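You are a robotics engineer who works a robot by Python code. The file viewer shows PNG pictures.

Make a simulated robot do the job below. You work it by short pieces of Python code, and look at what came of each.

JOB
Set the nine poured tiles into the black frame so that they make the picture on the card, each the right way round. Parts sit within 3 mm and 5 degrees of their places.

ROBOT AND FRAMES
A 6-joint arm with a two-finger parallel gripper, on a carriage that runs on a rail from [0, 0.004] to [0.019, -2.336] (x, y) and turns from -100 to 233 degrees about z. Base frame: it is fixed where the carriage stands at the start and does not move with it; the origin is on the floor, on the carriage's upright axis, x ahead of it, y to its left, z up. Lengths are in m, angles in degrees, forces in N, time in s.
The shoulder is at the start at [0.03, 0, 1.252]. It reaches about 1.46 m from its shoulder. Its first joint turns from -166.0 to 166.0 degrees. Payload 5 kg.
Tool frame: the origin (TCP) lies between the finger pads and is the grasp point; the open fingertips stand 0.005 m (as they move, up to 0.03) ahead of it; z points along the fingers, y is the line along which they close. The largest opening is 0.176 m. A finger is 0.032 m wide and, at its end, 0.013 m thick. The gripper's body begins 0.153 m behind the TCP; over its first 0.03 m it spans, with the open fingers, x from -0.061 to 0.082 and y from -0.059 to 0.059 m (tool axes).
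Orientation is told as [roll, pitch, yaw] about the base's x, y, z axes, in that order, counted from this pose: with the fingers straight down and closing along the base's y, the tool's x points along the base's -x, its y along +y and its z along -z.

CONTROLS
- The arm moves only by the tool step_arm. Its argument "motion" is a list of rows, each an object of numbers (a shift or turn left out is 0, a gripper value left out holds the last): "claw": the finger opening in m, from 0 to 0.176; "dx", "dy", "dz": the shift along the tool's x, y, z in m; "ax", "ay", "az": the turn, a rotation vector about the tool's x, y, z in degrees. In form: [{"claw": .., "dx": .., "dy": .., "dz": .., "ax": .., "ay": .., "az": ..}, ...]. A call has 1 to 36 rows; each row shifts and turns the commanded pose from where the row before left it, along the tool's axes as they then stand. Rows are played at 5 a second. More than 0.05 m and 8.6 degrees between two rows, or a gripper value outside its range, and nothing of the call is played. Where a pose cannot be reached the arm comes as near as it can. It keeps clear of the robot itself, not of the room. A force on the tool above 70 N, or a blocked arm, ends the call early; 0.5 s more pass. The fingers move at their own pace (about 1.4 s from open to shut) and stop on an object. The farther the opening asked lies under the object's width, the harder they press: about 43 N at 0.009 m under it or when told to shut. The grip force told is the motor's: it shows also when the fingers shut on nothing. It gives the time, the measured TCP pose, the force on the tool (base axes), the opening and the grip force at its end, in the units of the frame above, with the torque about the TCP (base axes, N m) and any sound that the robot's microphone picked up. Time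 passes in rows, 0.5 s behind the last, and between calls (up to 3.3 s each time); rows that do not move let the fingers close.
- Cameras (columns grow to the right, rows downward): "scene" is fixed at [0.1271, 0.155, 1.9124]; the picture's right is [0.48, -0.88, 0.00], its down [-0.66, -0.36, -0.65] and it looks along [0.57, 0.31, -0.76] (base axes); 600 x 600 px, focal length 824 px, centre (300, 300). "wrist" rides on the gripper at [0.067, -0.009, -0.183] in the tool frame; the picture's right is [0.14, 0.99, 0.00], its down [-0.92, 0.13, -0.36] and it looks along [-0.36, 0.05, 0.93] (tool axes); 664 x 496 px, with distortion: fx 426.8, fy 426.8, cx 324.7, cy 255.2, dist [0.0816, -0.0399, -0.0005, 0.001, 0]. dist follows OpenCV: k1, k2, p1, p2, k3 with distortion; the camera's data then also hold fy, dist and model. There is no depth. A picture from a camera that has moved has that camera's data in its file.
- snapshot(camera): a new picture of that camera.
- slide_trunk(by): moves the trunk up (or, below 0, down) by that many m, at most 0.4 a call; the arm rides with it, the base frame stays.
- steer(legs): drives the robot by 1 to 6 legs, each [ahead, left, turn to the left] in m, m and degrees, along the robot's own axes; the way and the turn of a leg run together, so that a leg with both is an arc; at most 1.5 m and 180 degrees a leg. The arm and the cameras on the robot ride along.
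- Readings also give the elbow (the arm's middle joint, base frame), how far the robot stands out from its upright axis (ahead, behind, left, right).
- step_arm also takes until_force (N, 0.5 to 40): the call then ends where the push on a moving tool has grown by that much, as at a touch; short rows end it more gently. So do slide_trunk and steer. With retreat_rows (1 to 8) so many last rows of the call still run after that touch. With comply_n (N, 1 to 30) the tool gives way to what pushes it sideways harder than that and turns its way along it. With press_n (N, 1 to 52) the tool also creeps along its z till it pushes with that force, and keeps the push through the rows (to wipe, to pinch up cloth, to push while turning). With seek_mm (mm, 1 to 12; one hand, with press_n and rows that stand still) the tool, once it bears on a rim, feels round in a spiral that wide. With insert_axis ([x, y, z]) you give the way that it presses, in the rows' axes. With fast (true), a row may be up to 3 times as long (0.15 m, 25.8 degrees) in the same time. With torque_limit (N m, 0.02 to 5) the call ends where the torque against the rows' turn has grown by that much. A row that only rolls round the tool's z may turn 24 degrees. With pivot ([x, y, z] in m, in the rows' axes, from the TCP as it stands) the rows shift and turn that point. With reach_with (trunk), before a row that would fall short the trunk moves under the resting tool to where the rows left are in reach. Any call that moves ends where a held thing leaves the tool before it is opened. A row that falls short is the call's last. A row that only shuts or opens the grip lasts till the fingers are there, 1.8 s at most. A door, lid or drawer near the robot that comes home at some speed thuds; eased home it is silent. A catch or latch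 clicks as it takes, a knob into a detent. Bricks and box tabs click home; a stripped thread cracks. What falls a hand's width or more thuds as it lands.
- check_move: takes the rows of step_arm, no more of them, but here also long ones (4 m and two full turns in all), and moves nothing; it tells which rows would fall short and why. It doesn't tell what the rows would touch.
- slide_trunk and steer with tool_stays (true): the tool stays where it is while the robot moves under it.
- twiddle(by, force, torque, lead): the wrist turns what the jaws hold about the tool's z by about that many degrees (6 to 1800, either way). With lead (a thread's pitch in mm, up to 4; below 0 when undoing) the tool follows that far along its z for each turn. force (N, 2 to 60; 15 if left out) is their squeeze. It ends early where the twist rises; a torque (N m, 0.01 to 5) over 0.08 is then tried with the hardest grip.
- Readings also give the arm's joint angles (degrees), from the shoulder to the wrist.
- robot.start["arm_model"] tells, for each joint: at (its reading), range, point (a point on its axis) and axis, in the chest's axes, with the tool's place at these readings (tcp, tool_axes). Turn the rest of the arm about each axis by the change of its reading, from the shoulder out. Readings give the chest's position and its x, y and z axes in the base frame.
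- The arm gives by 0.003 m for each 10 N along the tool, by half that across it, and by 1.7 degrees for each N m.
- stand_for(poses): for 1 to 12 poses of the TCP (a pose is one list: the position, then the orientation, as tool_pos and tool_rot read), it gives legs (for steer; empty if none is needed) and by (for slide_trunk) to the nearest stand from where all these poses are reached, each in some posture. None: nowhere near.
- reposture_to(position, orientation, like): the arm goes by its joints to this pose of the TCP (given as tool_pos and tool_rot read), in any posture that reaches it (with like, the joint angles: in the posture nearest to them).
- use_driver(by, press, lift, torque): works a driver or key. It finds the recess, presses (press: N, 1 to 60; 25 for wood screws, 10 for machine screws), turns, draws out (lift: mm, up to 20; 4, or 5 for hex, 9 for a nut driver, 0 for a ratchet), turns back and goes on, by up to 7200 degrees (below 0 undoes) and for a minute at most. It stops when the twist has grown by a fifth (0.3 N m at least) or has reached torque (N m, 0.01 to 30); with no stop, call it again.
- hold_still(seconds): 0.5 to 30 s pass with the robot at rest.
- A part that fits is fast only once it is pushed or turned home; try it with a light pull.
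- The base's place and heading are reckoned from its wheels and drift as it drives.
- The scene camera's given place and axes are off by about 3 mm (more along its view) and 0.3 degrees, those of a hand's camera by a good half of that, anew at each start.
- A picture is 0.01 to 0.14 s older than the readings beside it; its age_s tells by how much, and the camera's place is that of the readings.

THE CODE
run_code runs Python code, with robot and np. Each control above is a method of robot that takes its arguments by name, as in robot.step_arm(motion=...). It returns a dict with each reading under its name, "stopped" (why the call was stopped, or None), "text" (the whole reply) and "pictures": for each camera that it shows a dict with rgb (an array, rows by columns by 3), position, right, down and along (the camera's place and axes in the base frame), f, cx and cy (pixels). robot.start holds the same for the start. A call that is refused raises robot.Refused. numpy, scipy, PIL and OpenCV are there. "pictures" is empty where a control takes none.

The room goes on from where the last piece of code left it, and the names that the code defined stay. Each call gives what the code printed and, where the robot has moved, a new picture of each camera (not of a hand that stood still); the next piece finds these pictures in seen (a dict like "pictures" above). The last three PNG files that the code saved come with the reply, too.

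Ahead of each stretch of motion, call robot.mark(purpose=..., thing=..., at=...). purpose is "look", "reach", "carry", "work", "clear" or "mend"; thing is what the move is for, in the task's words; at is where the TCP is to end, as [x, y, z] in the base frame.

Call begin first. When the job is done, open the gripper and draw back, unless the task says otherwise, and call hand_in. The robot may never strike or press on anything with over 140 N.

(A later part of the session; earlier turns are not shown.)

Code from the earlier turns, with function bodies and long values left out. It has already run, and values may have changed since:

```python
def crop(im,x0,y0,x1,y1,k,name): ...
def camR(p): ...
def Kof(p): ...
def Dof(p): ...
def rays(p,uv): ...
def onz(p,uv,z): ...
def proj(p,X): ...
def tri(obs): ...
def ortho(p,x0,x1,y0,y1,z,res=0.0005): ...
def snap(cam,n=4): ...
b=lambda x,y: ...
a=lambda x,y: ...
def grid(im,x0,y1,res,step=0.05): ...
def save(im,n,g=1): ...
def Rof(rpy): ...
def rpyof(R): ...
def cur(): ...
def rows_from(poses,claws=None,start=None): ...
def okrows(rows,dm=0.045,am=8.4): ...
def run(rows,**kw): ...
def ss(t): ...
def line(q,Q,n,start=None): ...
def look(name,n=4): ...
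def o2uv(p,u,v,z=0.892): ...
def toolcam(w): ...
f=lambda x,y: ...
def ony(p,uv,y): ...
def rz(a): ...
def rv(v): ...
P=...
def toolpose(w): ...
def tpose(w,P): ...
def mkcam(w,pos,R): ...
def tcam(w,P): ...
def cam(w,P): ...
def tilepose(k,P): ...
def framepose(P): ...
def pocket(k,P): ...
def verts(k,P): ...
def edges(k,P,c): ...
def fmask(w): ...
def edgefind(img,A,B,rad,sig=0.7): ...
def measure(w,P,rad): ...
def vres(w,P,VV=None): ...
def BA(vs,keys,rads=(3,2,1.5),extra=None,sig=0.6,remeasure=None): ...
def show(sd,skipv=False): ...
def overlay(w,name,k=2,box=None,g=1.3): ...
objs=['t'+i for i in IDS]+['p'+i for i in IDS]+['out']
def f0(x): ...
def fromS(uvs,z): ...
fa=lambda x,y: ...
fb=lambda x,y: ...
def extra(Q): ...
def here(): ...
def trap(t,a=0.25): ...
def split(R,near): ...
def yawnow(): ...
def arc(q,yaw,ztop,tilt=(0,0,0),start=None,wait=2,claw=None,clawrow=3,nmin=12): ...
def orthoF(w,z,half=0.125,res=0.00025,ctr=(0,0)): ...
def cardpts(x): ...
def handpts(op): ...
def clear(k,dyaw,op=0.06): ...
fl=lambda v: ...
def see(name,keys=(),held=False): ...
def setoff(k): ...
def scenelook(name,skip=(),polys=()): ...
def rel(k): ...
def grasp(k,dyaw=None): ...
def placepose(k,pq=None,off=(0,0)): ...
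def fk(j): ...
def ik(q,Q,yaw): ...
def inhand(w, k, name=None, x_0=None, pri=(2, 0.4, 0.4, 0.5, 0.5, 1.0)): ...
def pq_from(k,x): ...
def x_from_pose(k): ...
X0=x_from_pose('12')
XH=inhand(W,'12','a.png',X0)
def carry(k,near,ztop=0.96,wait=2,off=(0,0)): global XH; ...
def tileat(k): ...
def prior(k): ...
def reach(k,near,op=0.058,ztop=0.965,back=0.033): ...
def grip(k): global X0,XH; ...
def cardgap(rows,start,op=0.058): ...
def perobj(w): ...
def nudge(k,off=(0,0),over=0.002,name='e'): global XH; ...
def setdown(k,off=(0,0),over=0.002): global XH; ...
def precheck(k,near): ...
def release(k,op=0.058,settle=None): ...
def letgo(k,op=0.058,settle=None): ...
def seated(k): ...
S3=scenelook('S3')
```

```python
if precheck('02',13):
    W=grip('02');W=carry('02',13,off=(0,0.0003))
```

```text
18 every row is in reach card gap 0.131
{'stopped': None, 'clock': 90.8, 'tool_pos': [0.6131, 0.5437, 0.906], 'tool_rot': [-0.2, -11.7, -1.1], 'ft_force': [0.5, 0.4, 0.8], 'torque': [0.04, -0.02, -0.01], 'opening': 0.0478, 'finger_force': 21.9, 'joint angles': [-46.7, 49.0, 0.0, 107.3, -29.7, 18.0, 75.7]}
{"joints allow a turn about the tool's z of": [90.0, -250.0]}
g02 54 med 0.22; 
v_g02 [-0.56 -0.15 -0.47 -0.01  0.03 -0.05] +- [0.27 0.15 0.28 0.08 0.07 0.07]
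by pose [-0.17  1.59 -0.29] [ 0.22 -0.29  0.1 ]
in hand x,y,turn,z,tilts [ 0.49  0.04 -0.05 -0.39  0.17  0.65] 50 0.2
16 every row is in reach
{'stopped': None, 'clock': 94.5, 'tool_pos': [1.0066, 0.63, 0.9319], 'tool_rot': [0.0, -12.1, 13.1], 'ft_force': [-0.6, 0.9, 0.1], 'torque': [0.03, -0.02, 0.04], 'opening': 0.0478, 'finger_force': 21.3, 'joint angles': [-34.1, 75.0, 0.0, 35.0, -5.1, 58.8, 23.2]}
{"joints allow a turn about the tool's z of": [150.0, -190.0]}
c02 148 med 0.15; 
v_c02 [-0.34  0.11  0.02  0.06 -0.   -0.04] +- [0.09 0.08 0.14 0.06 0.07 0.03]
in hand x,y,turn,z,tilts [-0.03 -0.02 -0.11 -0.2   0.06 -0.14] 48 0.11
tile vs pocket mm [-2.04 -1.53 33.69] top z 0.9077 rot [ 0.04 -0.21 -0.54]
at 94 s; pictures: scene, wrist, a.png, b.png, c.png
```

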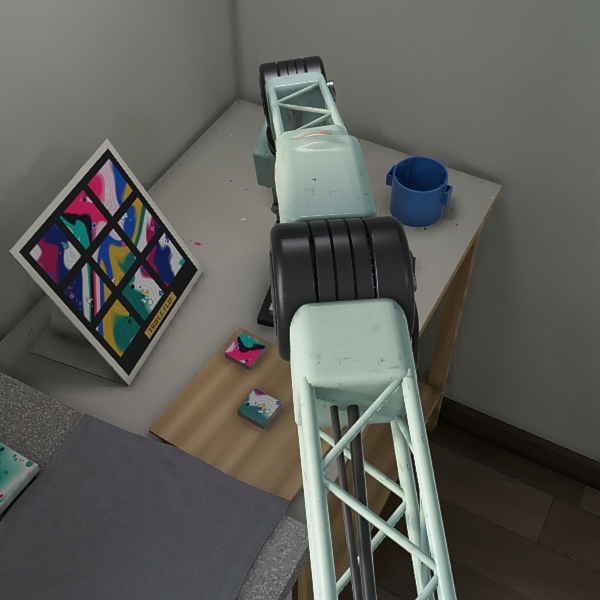

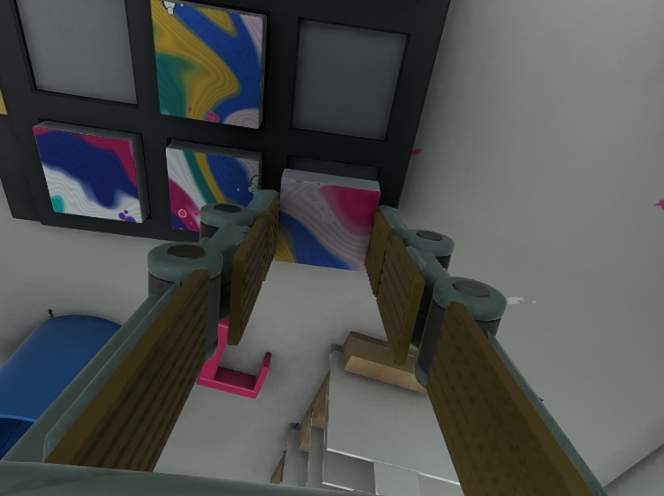

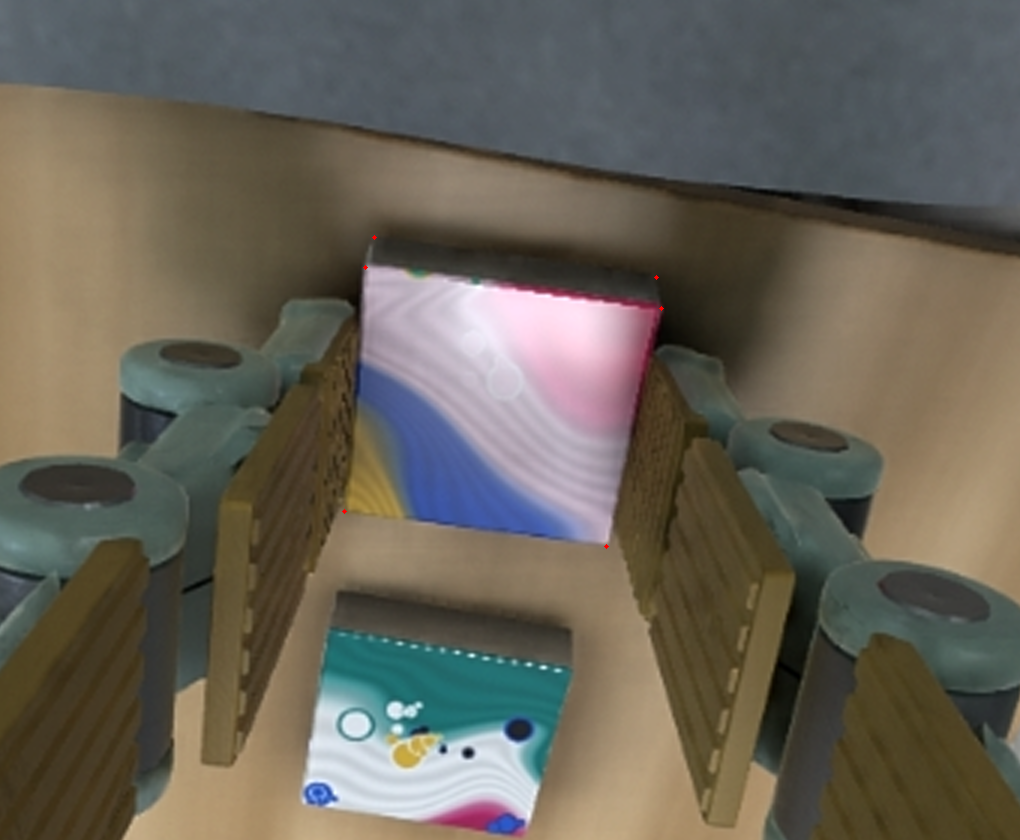

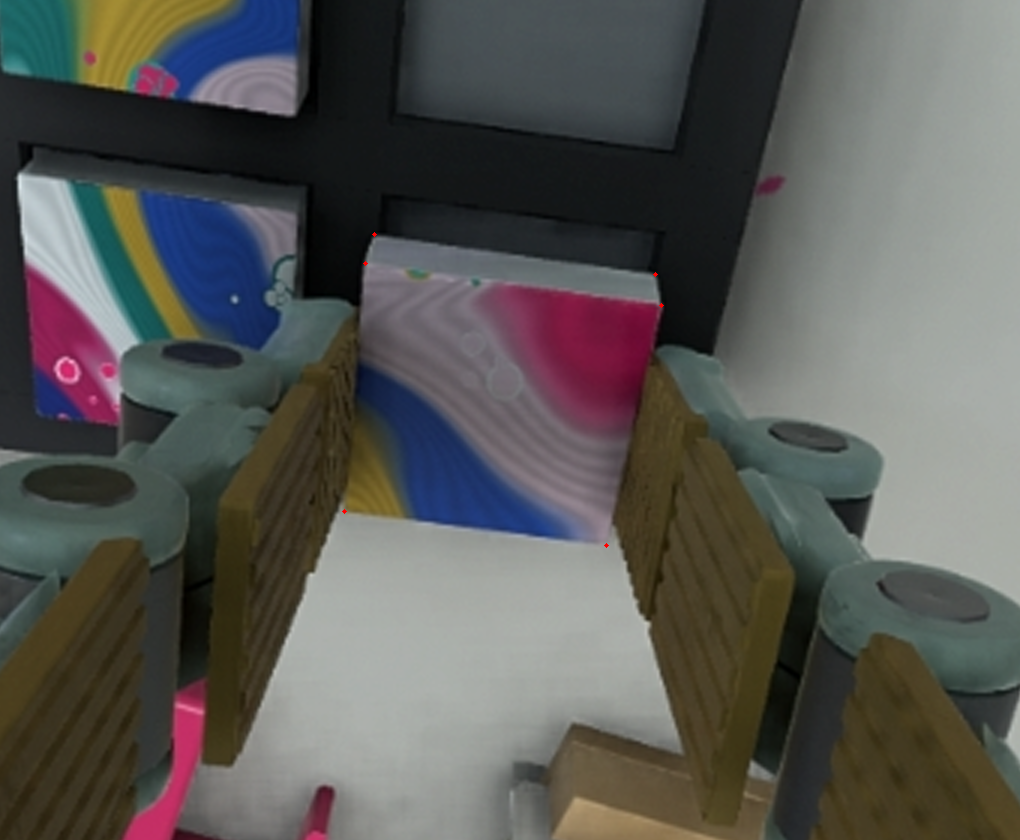

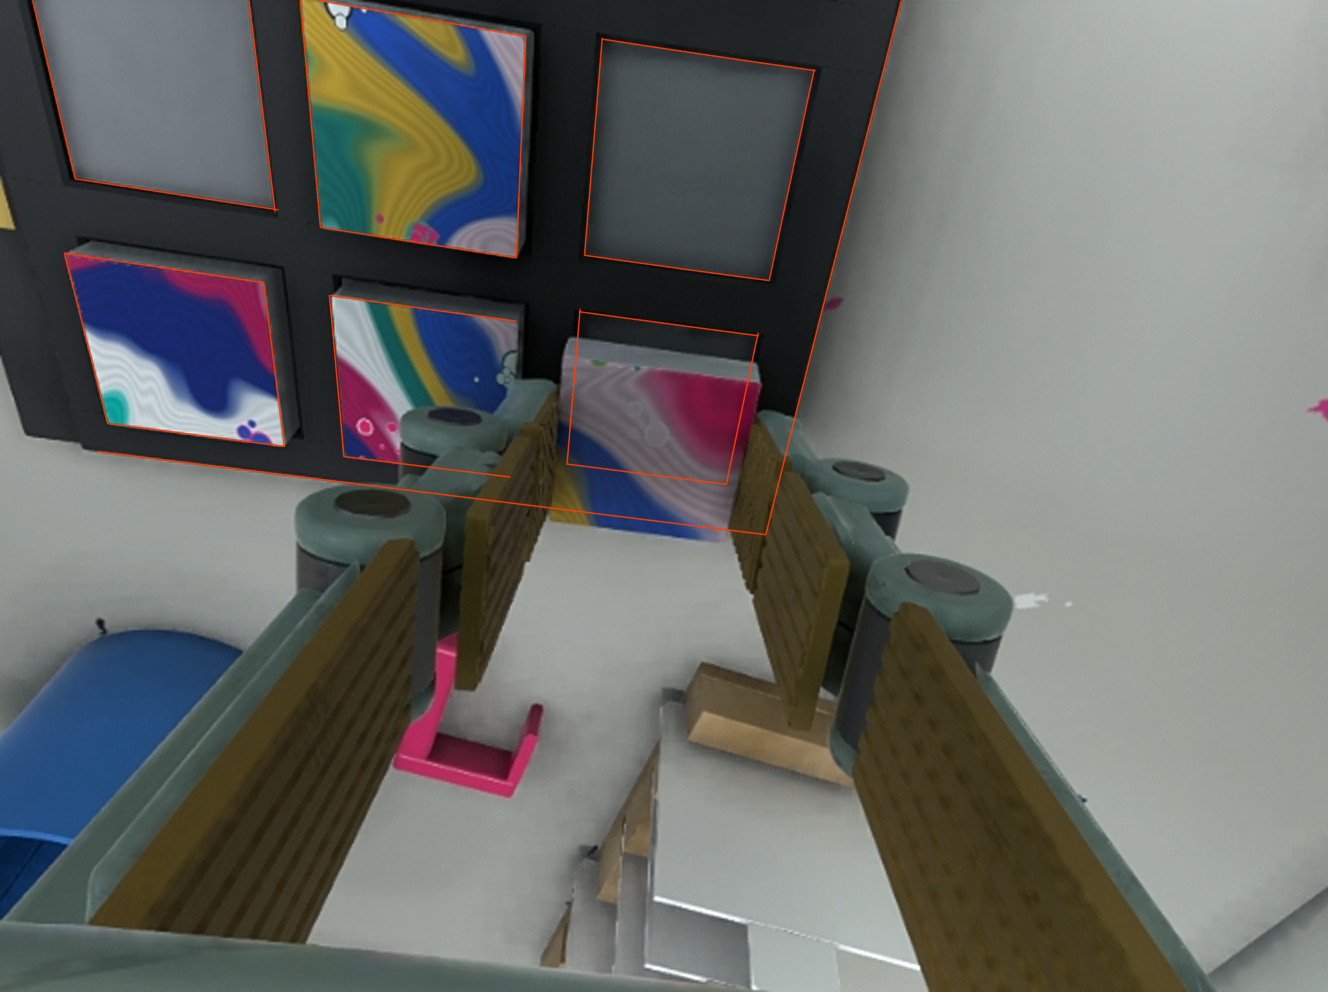

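```python
W=setdown('02',off=(0,0.0002))
if seated('02'):
    letgo('02',0.0516);W=reach('21',-4)
```

```text
aim [1.007  0.6315 0.9067]
{'stopped': "stopped in row 8: the force on the tool changed by as much as was asked; the commanded pose now lies on the row's line, as far along as the tool got", 'clock': 96.6, 'tool_pos': [1.0086, 0.6333, 0.9104], 'tool_rot': [0.0, -12.1, 13.6], 'ft_force': [-0.5, -0.4, 0.2], 'torque': [-0.02, 0.02, -0.02], 'opening': 0.0478, 'finger_force': 21.0, 'joint angles': [-34.1, 76.9, 0.0, 33.0, -5.0, 58.8, 22.6]}
{"joints allow a turn about the tool's z of": [150.0, -190.0], 'stopped in row 8': "the force on the tool changed by as much as was asked; the commanded pose now lies on the row's line, as far along as the tool got"}
d02 128 med 0.11; 
v_d02 [-0.72 -0.46  0.51  0.01  0.02 -0.06] +- [0.07 0.06 0.13 0.06 0.06 0.03]
in hand x,y,turn,z,tilts [ 0.05  0.02 -0.07 -0.13  0.05 -0.62] 52 0.18
tile vs pocket mm [ 1.43  1.07 12.97] top z 0.8870 rot [-0.   -0.71 -0.02]
at 97 s; pictures: scene, wrist, b.png
```

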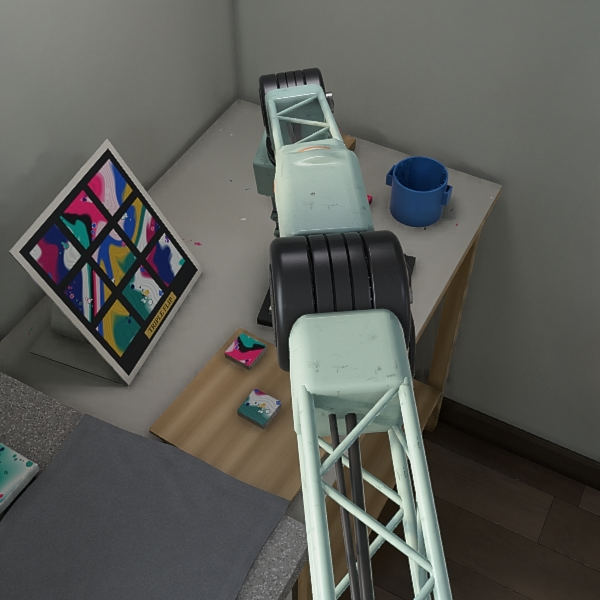

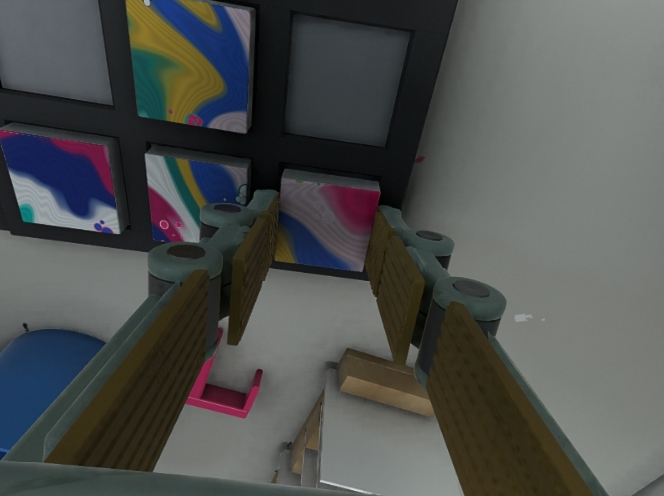

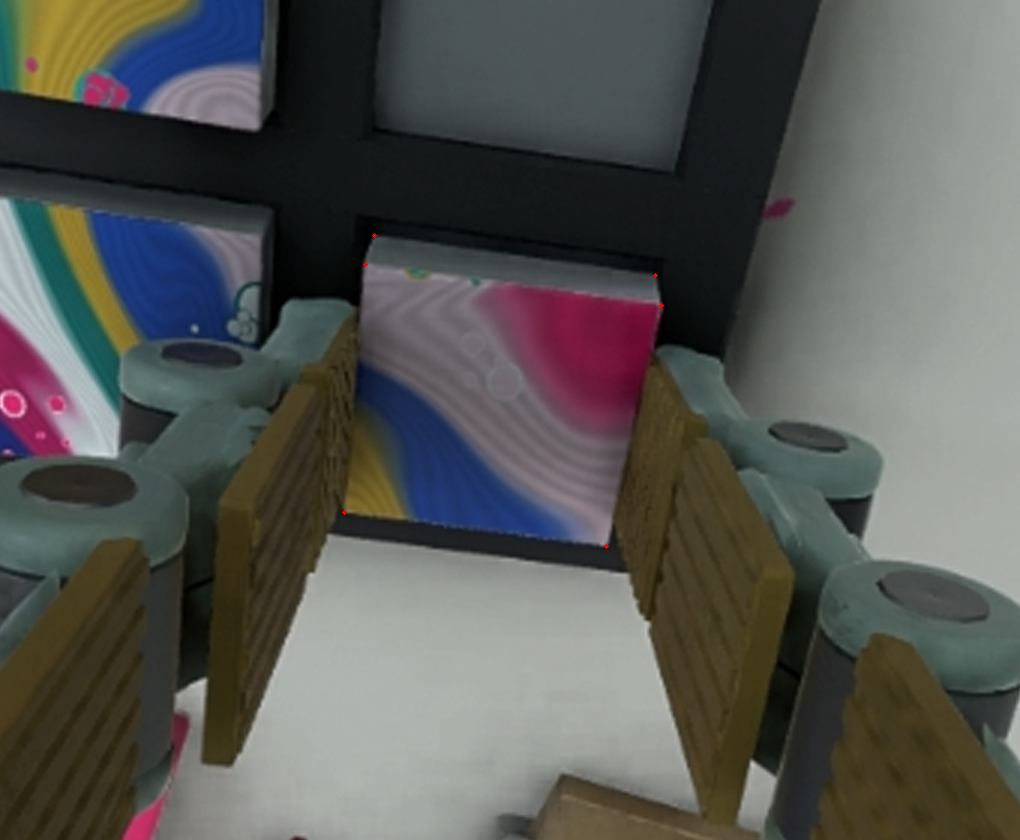

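```python
def nudge(k,off=(0,0),over=0.002,name='e',gain=0.9):
    global XH
    q,Q=placepose(k,pq_from(k,(XH+X0)/2),off);q=q-[0,0,over];s0=here();n=max(3,int(np.ceil((s0[0][2]-q[2])/0.0011)));po=[]
    for i in range(0,n+1):
        p=s0[0]+(q-s0[0])*gain;p[2]=s0[0][2]+(q[2]-s0[0][2])*i/n;po.append((p,s0[1]))
    run(rows_from(po,start=s0),until_force=4)
    w=see(name+k,held=True);XH=inhand(w,k,'b.png',X0);tileat(k);return w
W=nudge('02',off=(0,0.0002))
if seated('02'):
    letgo('02',0.0516);W=reach('21',-4)
```

```text
{'stopped': None, 'clock': 97.9, 'tool_pos': [1.0087, 0.6323, 0.9084], 'tool_rot': [0.1, -12.0, 13.6], 'ft_force': [0.7, 0.1, 3.7], 'torque': [0.02, 0.06, 0.0], 'opening': 0.0478, 'finger_force': 21.4, 'joint angles': [-34.1, 76.9, 0.0, 33.4, -4.9, 58.4, 22.6]}
{"joints allow a turn about the tool's z of": [150.0, -190.0]}
e02 132 med 0.12; 
v_e02 [-1.03 -0.88  0.01  0.01 -0.01 -0.05] +- [0.07 0.06 0.13 0.06 0.06 0.03]
in hand x,y,turn,z,tilts [ 0.03  0.02 -0.08 -0.13  0.05 -0.65] 52 0.19
tile vs pocket mm [ 0.54  0.02 10.31] top z 0.8843 rot [ 0.11 -0.64 -0.03]
{'stopped': None, 'clock': 100.1, 'tool_pos': [1.008, 0.632, 0.9354], 'tool_rot': [0.1, -12.0, 13.6], 'ft_force': [-0.8, 0.3, 0.2], 'torque': [0.03, -0.04, 0.0], 'opening': 0.0513, 'finger_force': 0.0, 'joint angles': [-34.1, 75.4, 0.0, 33.7, -4.9, 59.8, 22.5]}
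{"joints allow a turn about the tool's z of": [150.0, -190.0]}
r02 166 med 0.16; 
s02 [1010.62  632.12   13.22] +- [0.13 0.12 0.37]
v_r02 [ 0.08 -1.01  0.1  -0.01 -0.02 -0.09] +- [0.09 0.08 0.14 0.06 0.06 0.04]
set 02 off (right, up) mm [ 0.2  -0.05] deg -0.27 z [884.7]
p01 32 0.12; p21 20 0.09; out 21 0.07; s12 8 0.42; s22 30 0.17; s11 23 0.15; s02 32 0.27; 
12 every row is in reach
{'stopped': None, 'clock': 103.0, 'tool_pos': [0.6919, 0.5378, 0.9372], 'tool_rot': [-0.2, -0.2, -3.6], 'ft_force': [-0.6, 0.5, 0.2], 'torque': [-0.04, -0.01, 0.01], 'opening': 0.0581, 'finger_force': 0.1, 'joint angles': [-39.3, 51.5, 0.0, 91.9, -0.6, 36.5, 43.3]}
{"joints allow a turn about the tool's z of": [130.0, -210.0]}
h21 52 med 0.15; 
v_h21 [ 0.48  0.29  0.2   0.01  0.02 -0.03] +- [0.12 0.14 0.26 0.08 0.06 0.05]
t21 34 0.19;
at 103 s; pictures: scene, wrist, a.png, b.png
```

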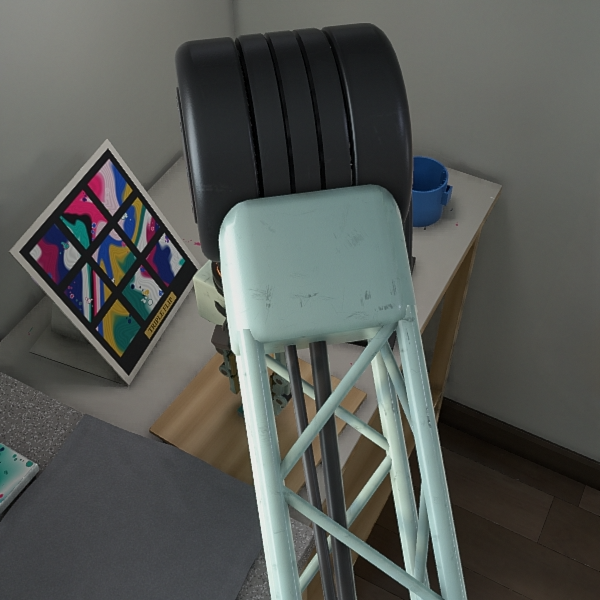

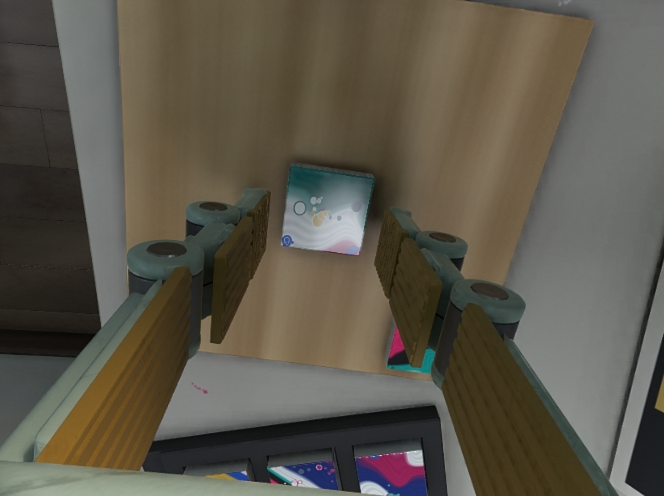

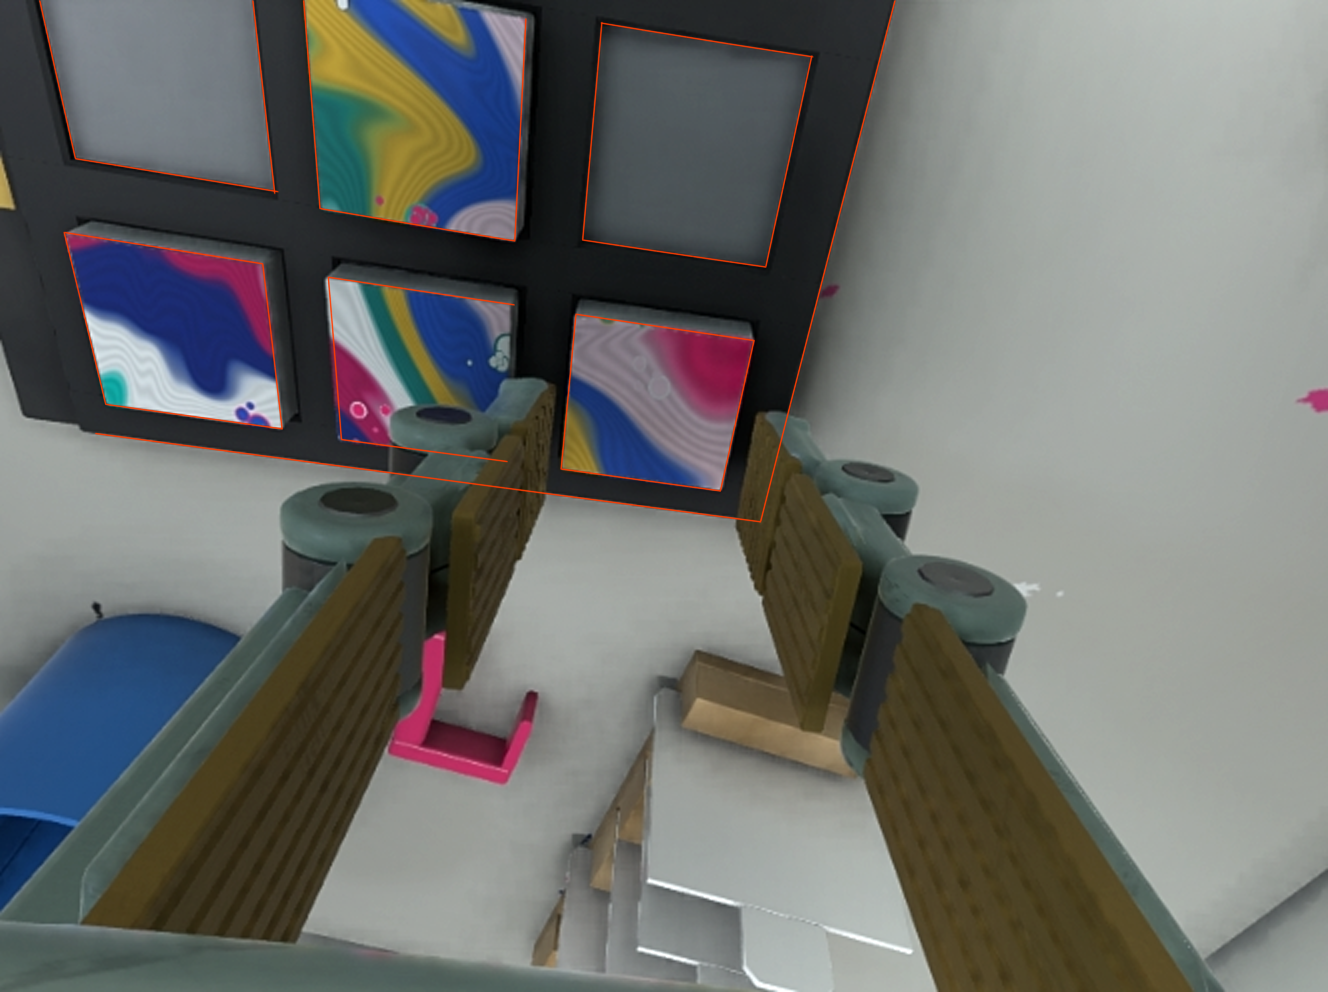

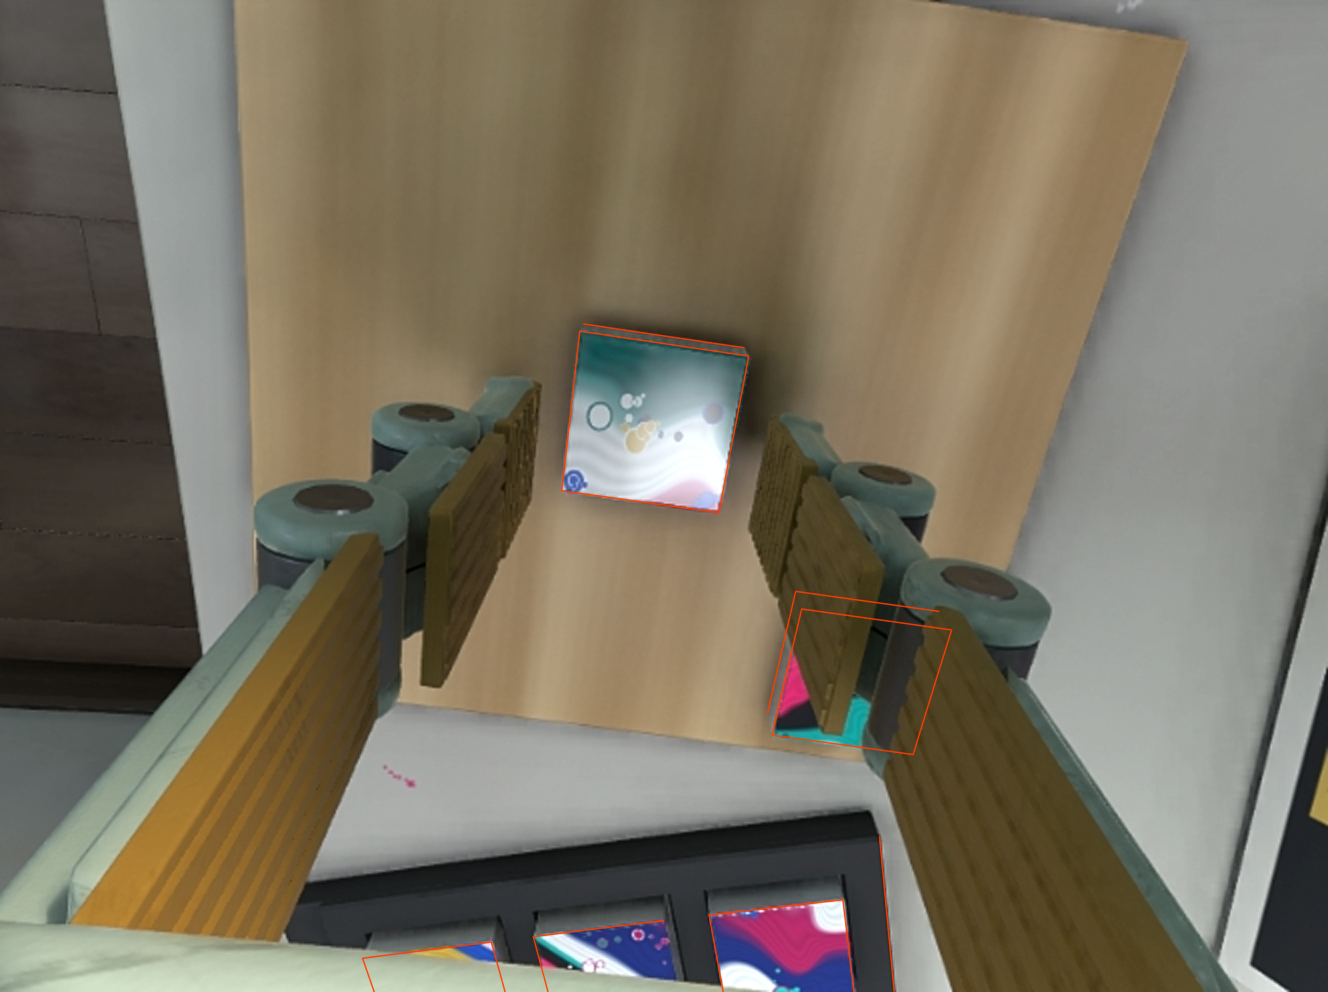

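```python
def grip(k):
    global X0,XH
    q,Q=grasp(k);s0=here()
    r=run(rows_from(line(q,Q,5,s0),start=s0)+[{'claw':0.042}])
    assert r['stopped'] is None and 0.045<r['opening']<0.050 and r['finger_force']>12
    objs.remove('t'+k);w=see('g'+k,held=True);X0=x_from_pose(k);XH=inhand(w,k,'a.png',X0)
    X0[0]=(X0[0]+2*XH[0])/3
    assert abs(XH[:2]).max()<3 and abs(XH[3])<2.3
    return w
if precheck('21',13):
    W=grip('21');W=carry('21',13,off=(-0.0002,-0.0003))
```

```text
14 every row is in reach card gap 0.154
{'stopped': None, 'clock': 105.1, 'tool_pos': [0.6906, 0.5399, 0.904], 'tool_rot': [-0.1, 0.2, -4.0], 'ft_force': [0.3, 0.1, -0.3], 'torque': [-0.03, 0.02, -0.02], 'opening': 0.048, 'finger_force': 21.2, 'joint angles': [-39.1, 53.9, 0.0, 91.7, 0.3, 34.6, 42.9]}
{"joints allow a turn about the tool's z of": [130.0, -210.0]}
numpy/_core/fromnumeric.py:3860: RuntimeWarning: Mean of empty slice.
  return _methods._mean(a, axis=axis, dtype=dtype,
numpy/_core/_methods.py:144: RuntimeWarning: invalid value encountered in scalar divide
  ret = ret.dtype.type(ret / rcount)
g21 0 med nan; 
v_g21 [0. 0. 0. 0. 0. 0.] +- [0.5  0.5  0.4  0.08 0.08 0.08]
by pose [ 0.46 -0.37 -0.31] [ 0.03 -0.26  0.1 ]
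in hand x,y,turn,z,tilts [ 0.03 -0.04  0.15 -0.4  -0.12  0.52] 49 0.18
12 every row is in reach
{'stopped': None, 'clock': 108.0, 'tool_pos': [0.977, 0.4908, 0.9275], 'tool_rot': [-0.1, -0.2, 13.4], 'ft_force': [0.0, -0.1, -0.7], 'torque': [0.0, 0.01, -0.02], 'opening': 0.048, 'finger_force': 20.8, 'joint angles': [-27.5, 70.1, 0.0, 46.4, 0.0, 63.2, 14.1]}
{"joints allow a turn about the tool's z of": [150.0, -180.0]}
c21 212 med 0.19; 
v_c21 [ 0.3   1.17 -0.14  0.05  0.04 -0.05] +- [0.08 0.08 0.12 0.05 0.05 0.03]
in hand x,y,turn,z,tilts [ 0.13  0.02  0.   -0.02  0.06 -0.86] 51 0.15
tile vs pocket mm [-0.58 -0.46 31.2 ] top z 0.9052 rot [ 0.04 -1.05 -0.15]
at 108 s; pictures: scene, wrist, a.png, b.png, c.png
```

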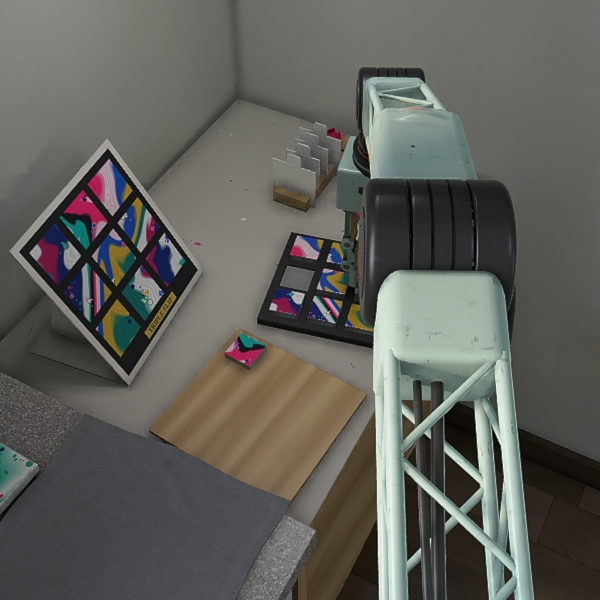

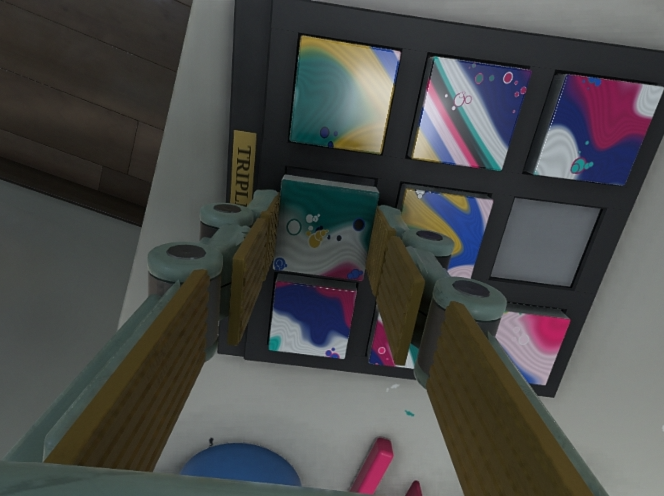

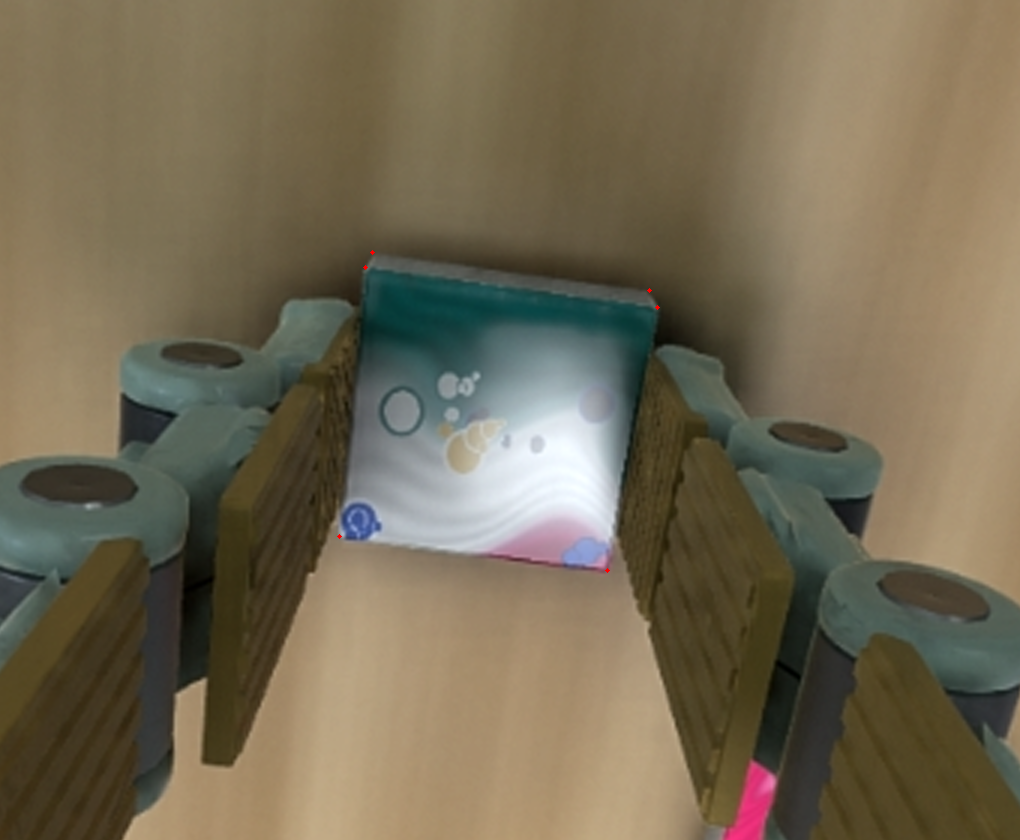

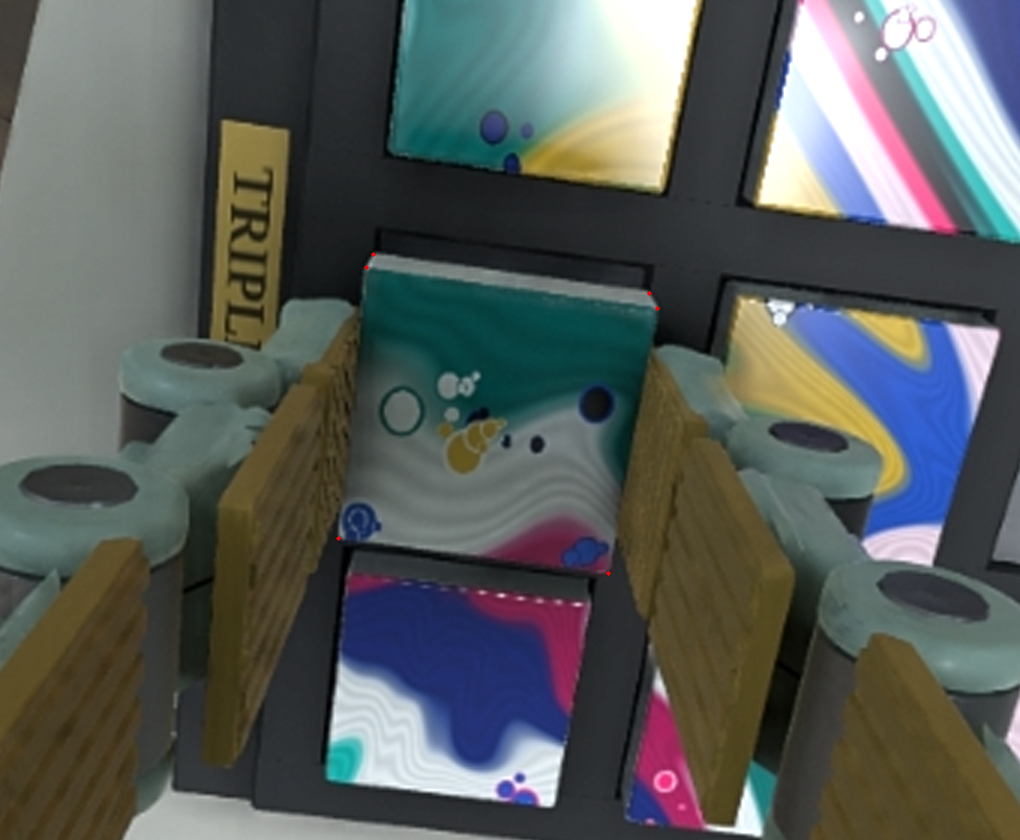

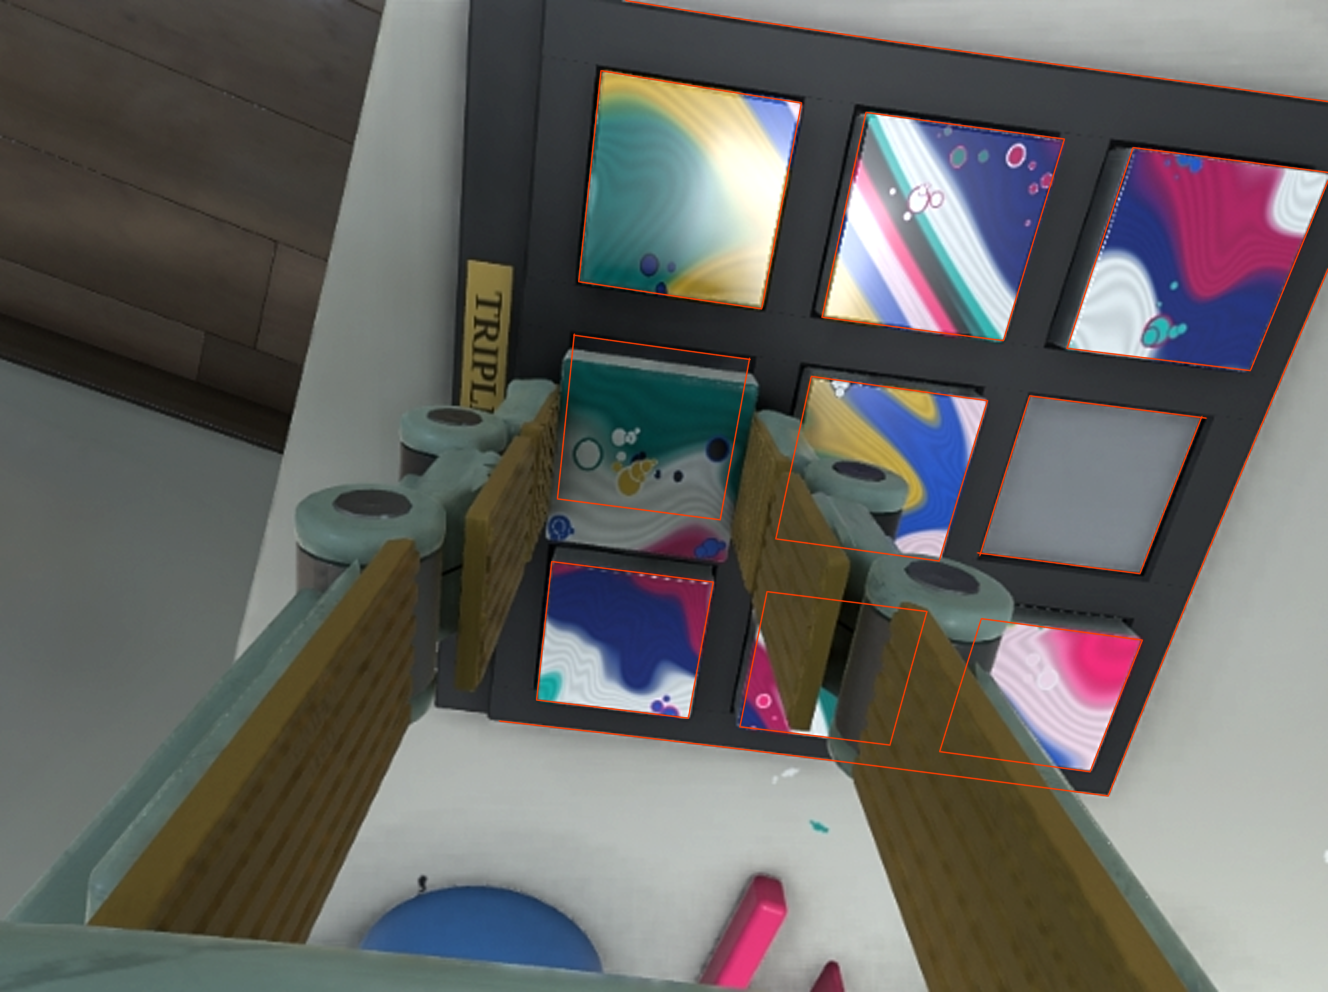

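```python
XH[5]=-0.2
W=setdown('21',off=(-0.0002,-0.0004))
if seated('21'):
    letgo('21',0.0518)
    q,Q=grasp('01');tv,yaw=split(Q,176);g=cardgap(arc(q,yaw,0.965,tv,wait=0),here()).min();print('card gap',g)
    if g>0.03: W=reach('01',176)
```

```text
aim [0.9779 0.4925 0.9049]
{'stopped': None, 'clock': 110.2, 'tool_pos': [0.9792, 0.4932, 0.9062], 'tool_rot': [0.0, 0.3, 14.0], 'ft_force': [-0.5, 0.6, 0.6], 'torque': [-0.01, 0.0, 0.05], 'opening': 0.048, 'finger_force': 20.9, 'joint angles': [-27.5, 71.8, 0.0, 45.1, 0.0, 63.4, 13.6]}
{"joints allow a turn about the tool's z of": [150.0, -180.0]}
d21 190 med 0.19; 
v_d21 [-0.46 -0.25  0.41 -0.01 -0.05 -0.09] +- [0.06 0.06 0.11 0.05 0.05 0.03]
in hand x,y,turn,z,tilts [ 0.21 -0.    0.05 -0.1   0.02 -0.5 ] 48 0.18
tile vs pocket mm [0.24 0.03 9.69] top z 0.8837 rot [-0.08 -0.21  0.41]
{'stopped': None, 'clock': 112.0, 'tool_pos': [0.978, 0.4922, 0.9353], 'tool_rot': [0.0, 0.2, 14.0], 'ft_force': [0.2, 0.2, 0.5], 'torque': [0.0, -0.07, 0.0], 'opening': 0.0519, 'finger_force': 0.1, 'joint angles': [-27.4, 70.2, 0.0, 45.2, 0.0, 64.8, 13.6]}
{"joints allow a turn about the tool's z of": [150.0, -180.0]}
r21 247 med 0.19; 
s21 [978.01 493.04  13.92] +- [0.13 0.13 0.42]
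v_r21 [ 0.35  0.13  0.39  0.01 -0.04 -0.12] +- [0.09 0.09 0.13 0.05 0.06 0.03]
set 21 off (right, up) mm [-0.06  0.08] deg 0.43 z [884.7]
p01 28 0.14; out 44 0.07; s20 32 0.22; s12 4 1.05; s00 31 0.27; s10 27 0.53; s22 31 0.2; s11 14 0.13; s02 5 0.6; s21 31 0.3; 
card gap 0.0954060155500994
26 every row is in reach
{'stopped': None, 'clock': 117.7, 'tool_pos': [0.7776, 0.6144, 0.936], 'tool_rot': [-0.4, -5.0, 175.9], 'ft_force': [0.7, 0.9, 0.1], 'torque': [0.02, 0.04, 0.01], 'opening': 0.0581, 'finger_force': 0.0, 'joint angles': [-38.2, 61.2, 0.0, 67.3, 4.4, 55.2, -140.2]}
{"joints allow a turn about the tool's z of": [310.0, -30.0]}
h01 68 med 0.21; 
v_h01 [-0.   -0.74  0.44 -0.03  0.01 -0.04] +- [0.11 0.12 0.27 0.08 0.08 0.04]
t01 34 0.28;
at 118 s; pictures: scene, wrist, a.png, b.png
```

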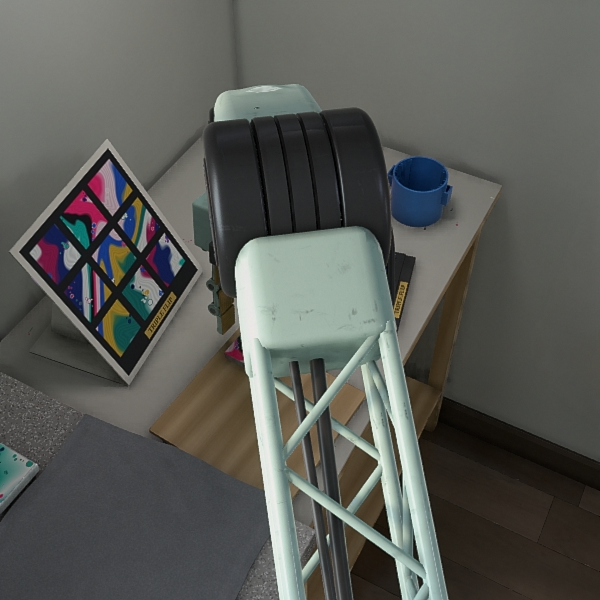

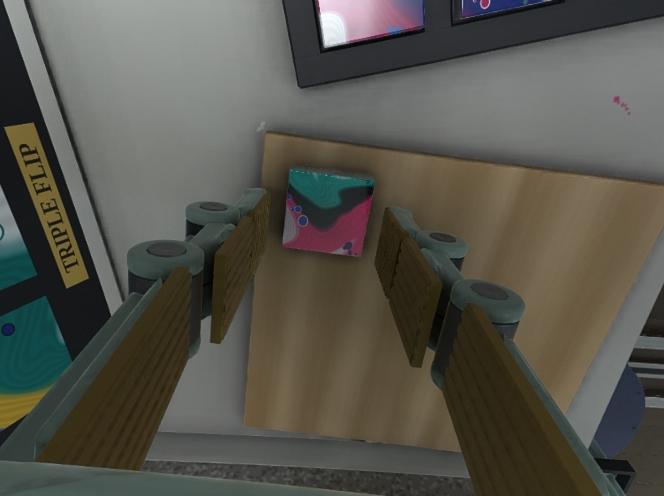

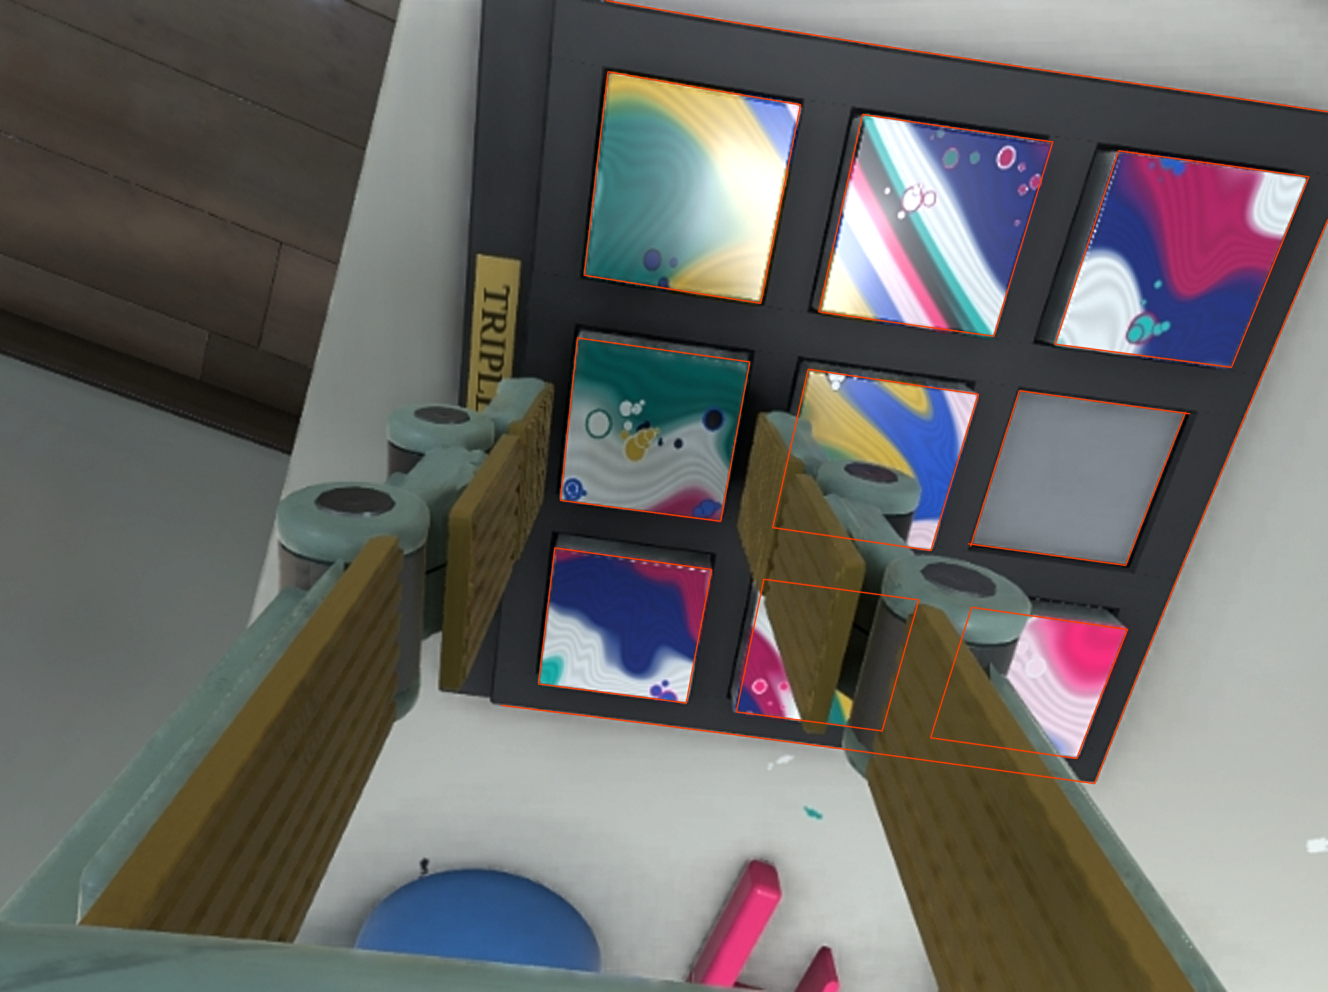

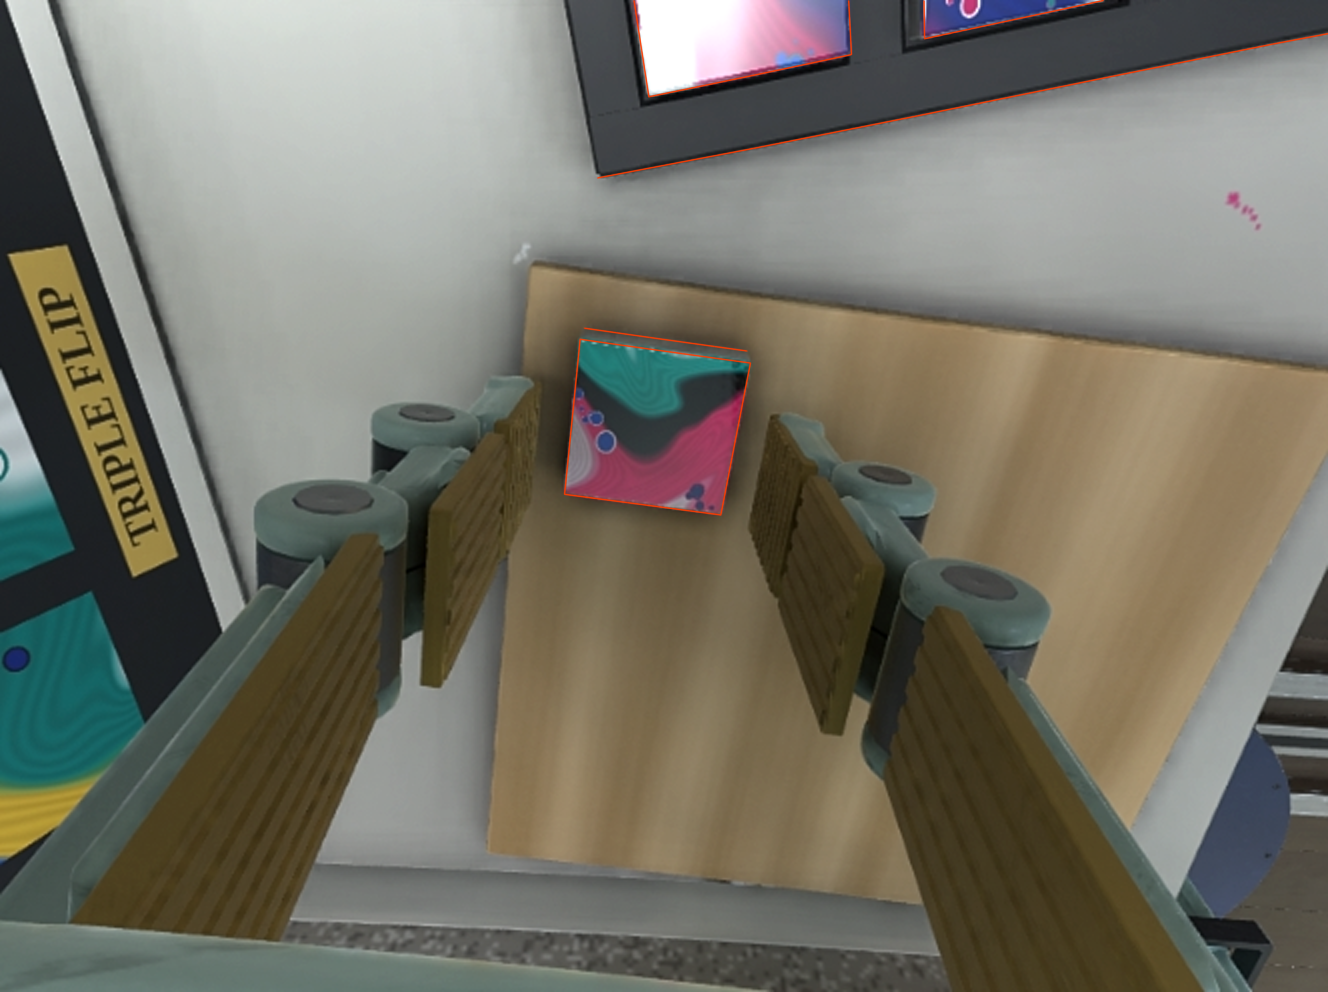

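```python
if precheck('01',13):
    W=grip('01');W=carry('01',13,off=(-0.0002,0))
```

```text
30 every row is in reach card gap 0.095
{'stopped': None, 'clock': 119.6, 'tool_pos': [0.7738, 0.6109, 0.9037], 'tool_rot': [0.3, -4.9, 175.7], 'ft_force': [-0.6, -1.0, -0.3], 'torque': [0.03, -0.04, -0.02], 'opening': 0.0481, 'finger_force': 21.4, 'joint angles': [-38.4, 62.9, 0.0, 67.8, 3.9, 53.2, -139.8]}
{"joints allow a turn about the tool's z of": [310.0, -30.0]}
g01 18 med 0.04; 
v_g01 [-0.5   0.74  0.02  0.    0.    0.01] +- [0.11 0.23 0.4  0.08 0.08 0.06]
by pose [ 0.37 -0.86  0.5 ] [-0.28 -0.14  0.17]
in hand x,y,turn,z,tilts [-0.25 -0.02  0.08  0.53  0.01 -0.5 ] 47 0.12
28 every row is in reach
{'stopped': None, 'clock': 125.7, 'tool_pos': [0.9468, 0.6184, 0.9273], 'tool_rot': [0.3, -4.8, 13.5], 'ft_force': [-0.7, -0.5, -0.6], 'torque': [0.02, 0.0, -0.01], 'opening': 0.0481, 'finger_force': 21.1, 'joint angles': [-34.5, 71.9, 0.0, 42.3, -1.8, 61.2, 21.7]}
{"joints allow a turn about the tool's z of": [150.0, -190.0]}
c01 185 med 0.24; 
v_c01 [ 0.18 -0.82  0.11 -0.04 -0.02 -0.07] +- [0.08 0.07 0.12 0.05 0.06 0.03]
in hand x,y,turn,z,tilts [-0.19 -0.03  0.08  0.57  0.   -0.11] 49 0.15
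tile vs pocket mm [-0.98  0.76 31.26] top z 0.9053 rot [0.17 0.09 0.06]
at 126 s; pictures: scene, wrist, a.png, b.png, c.png
```

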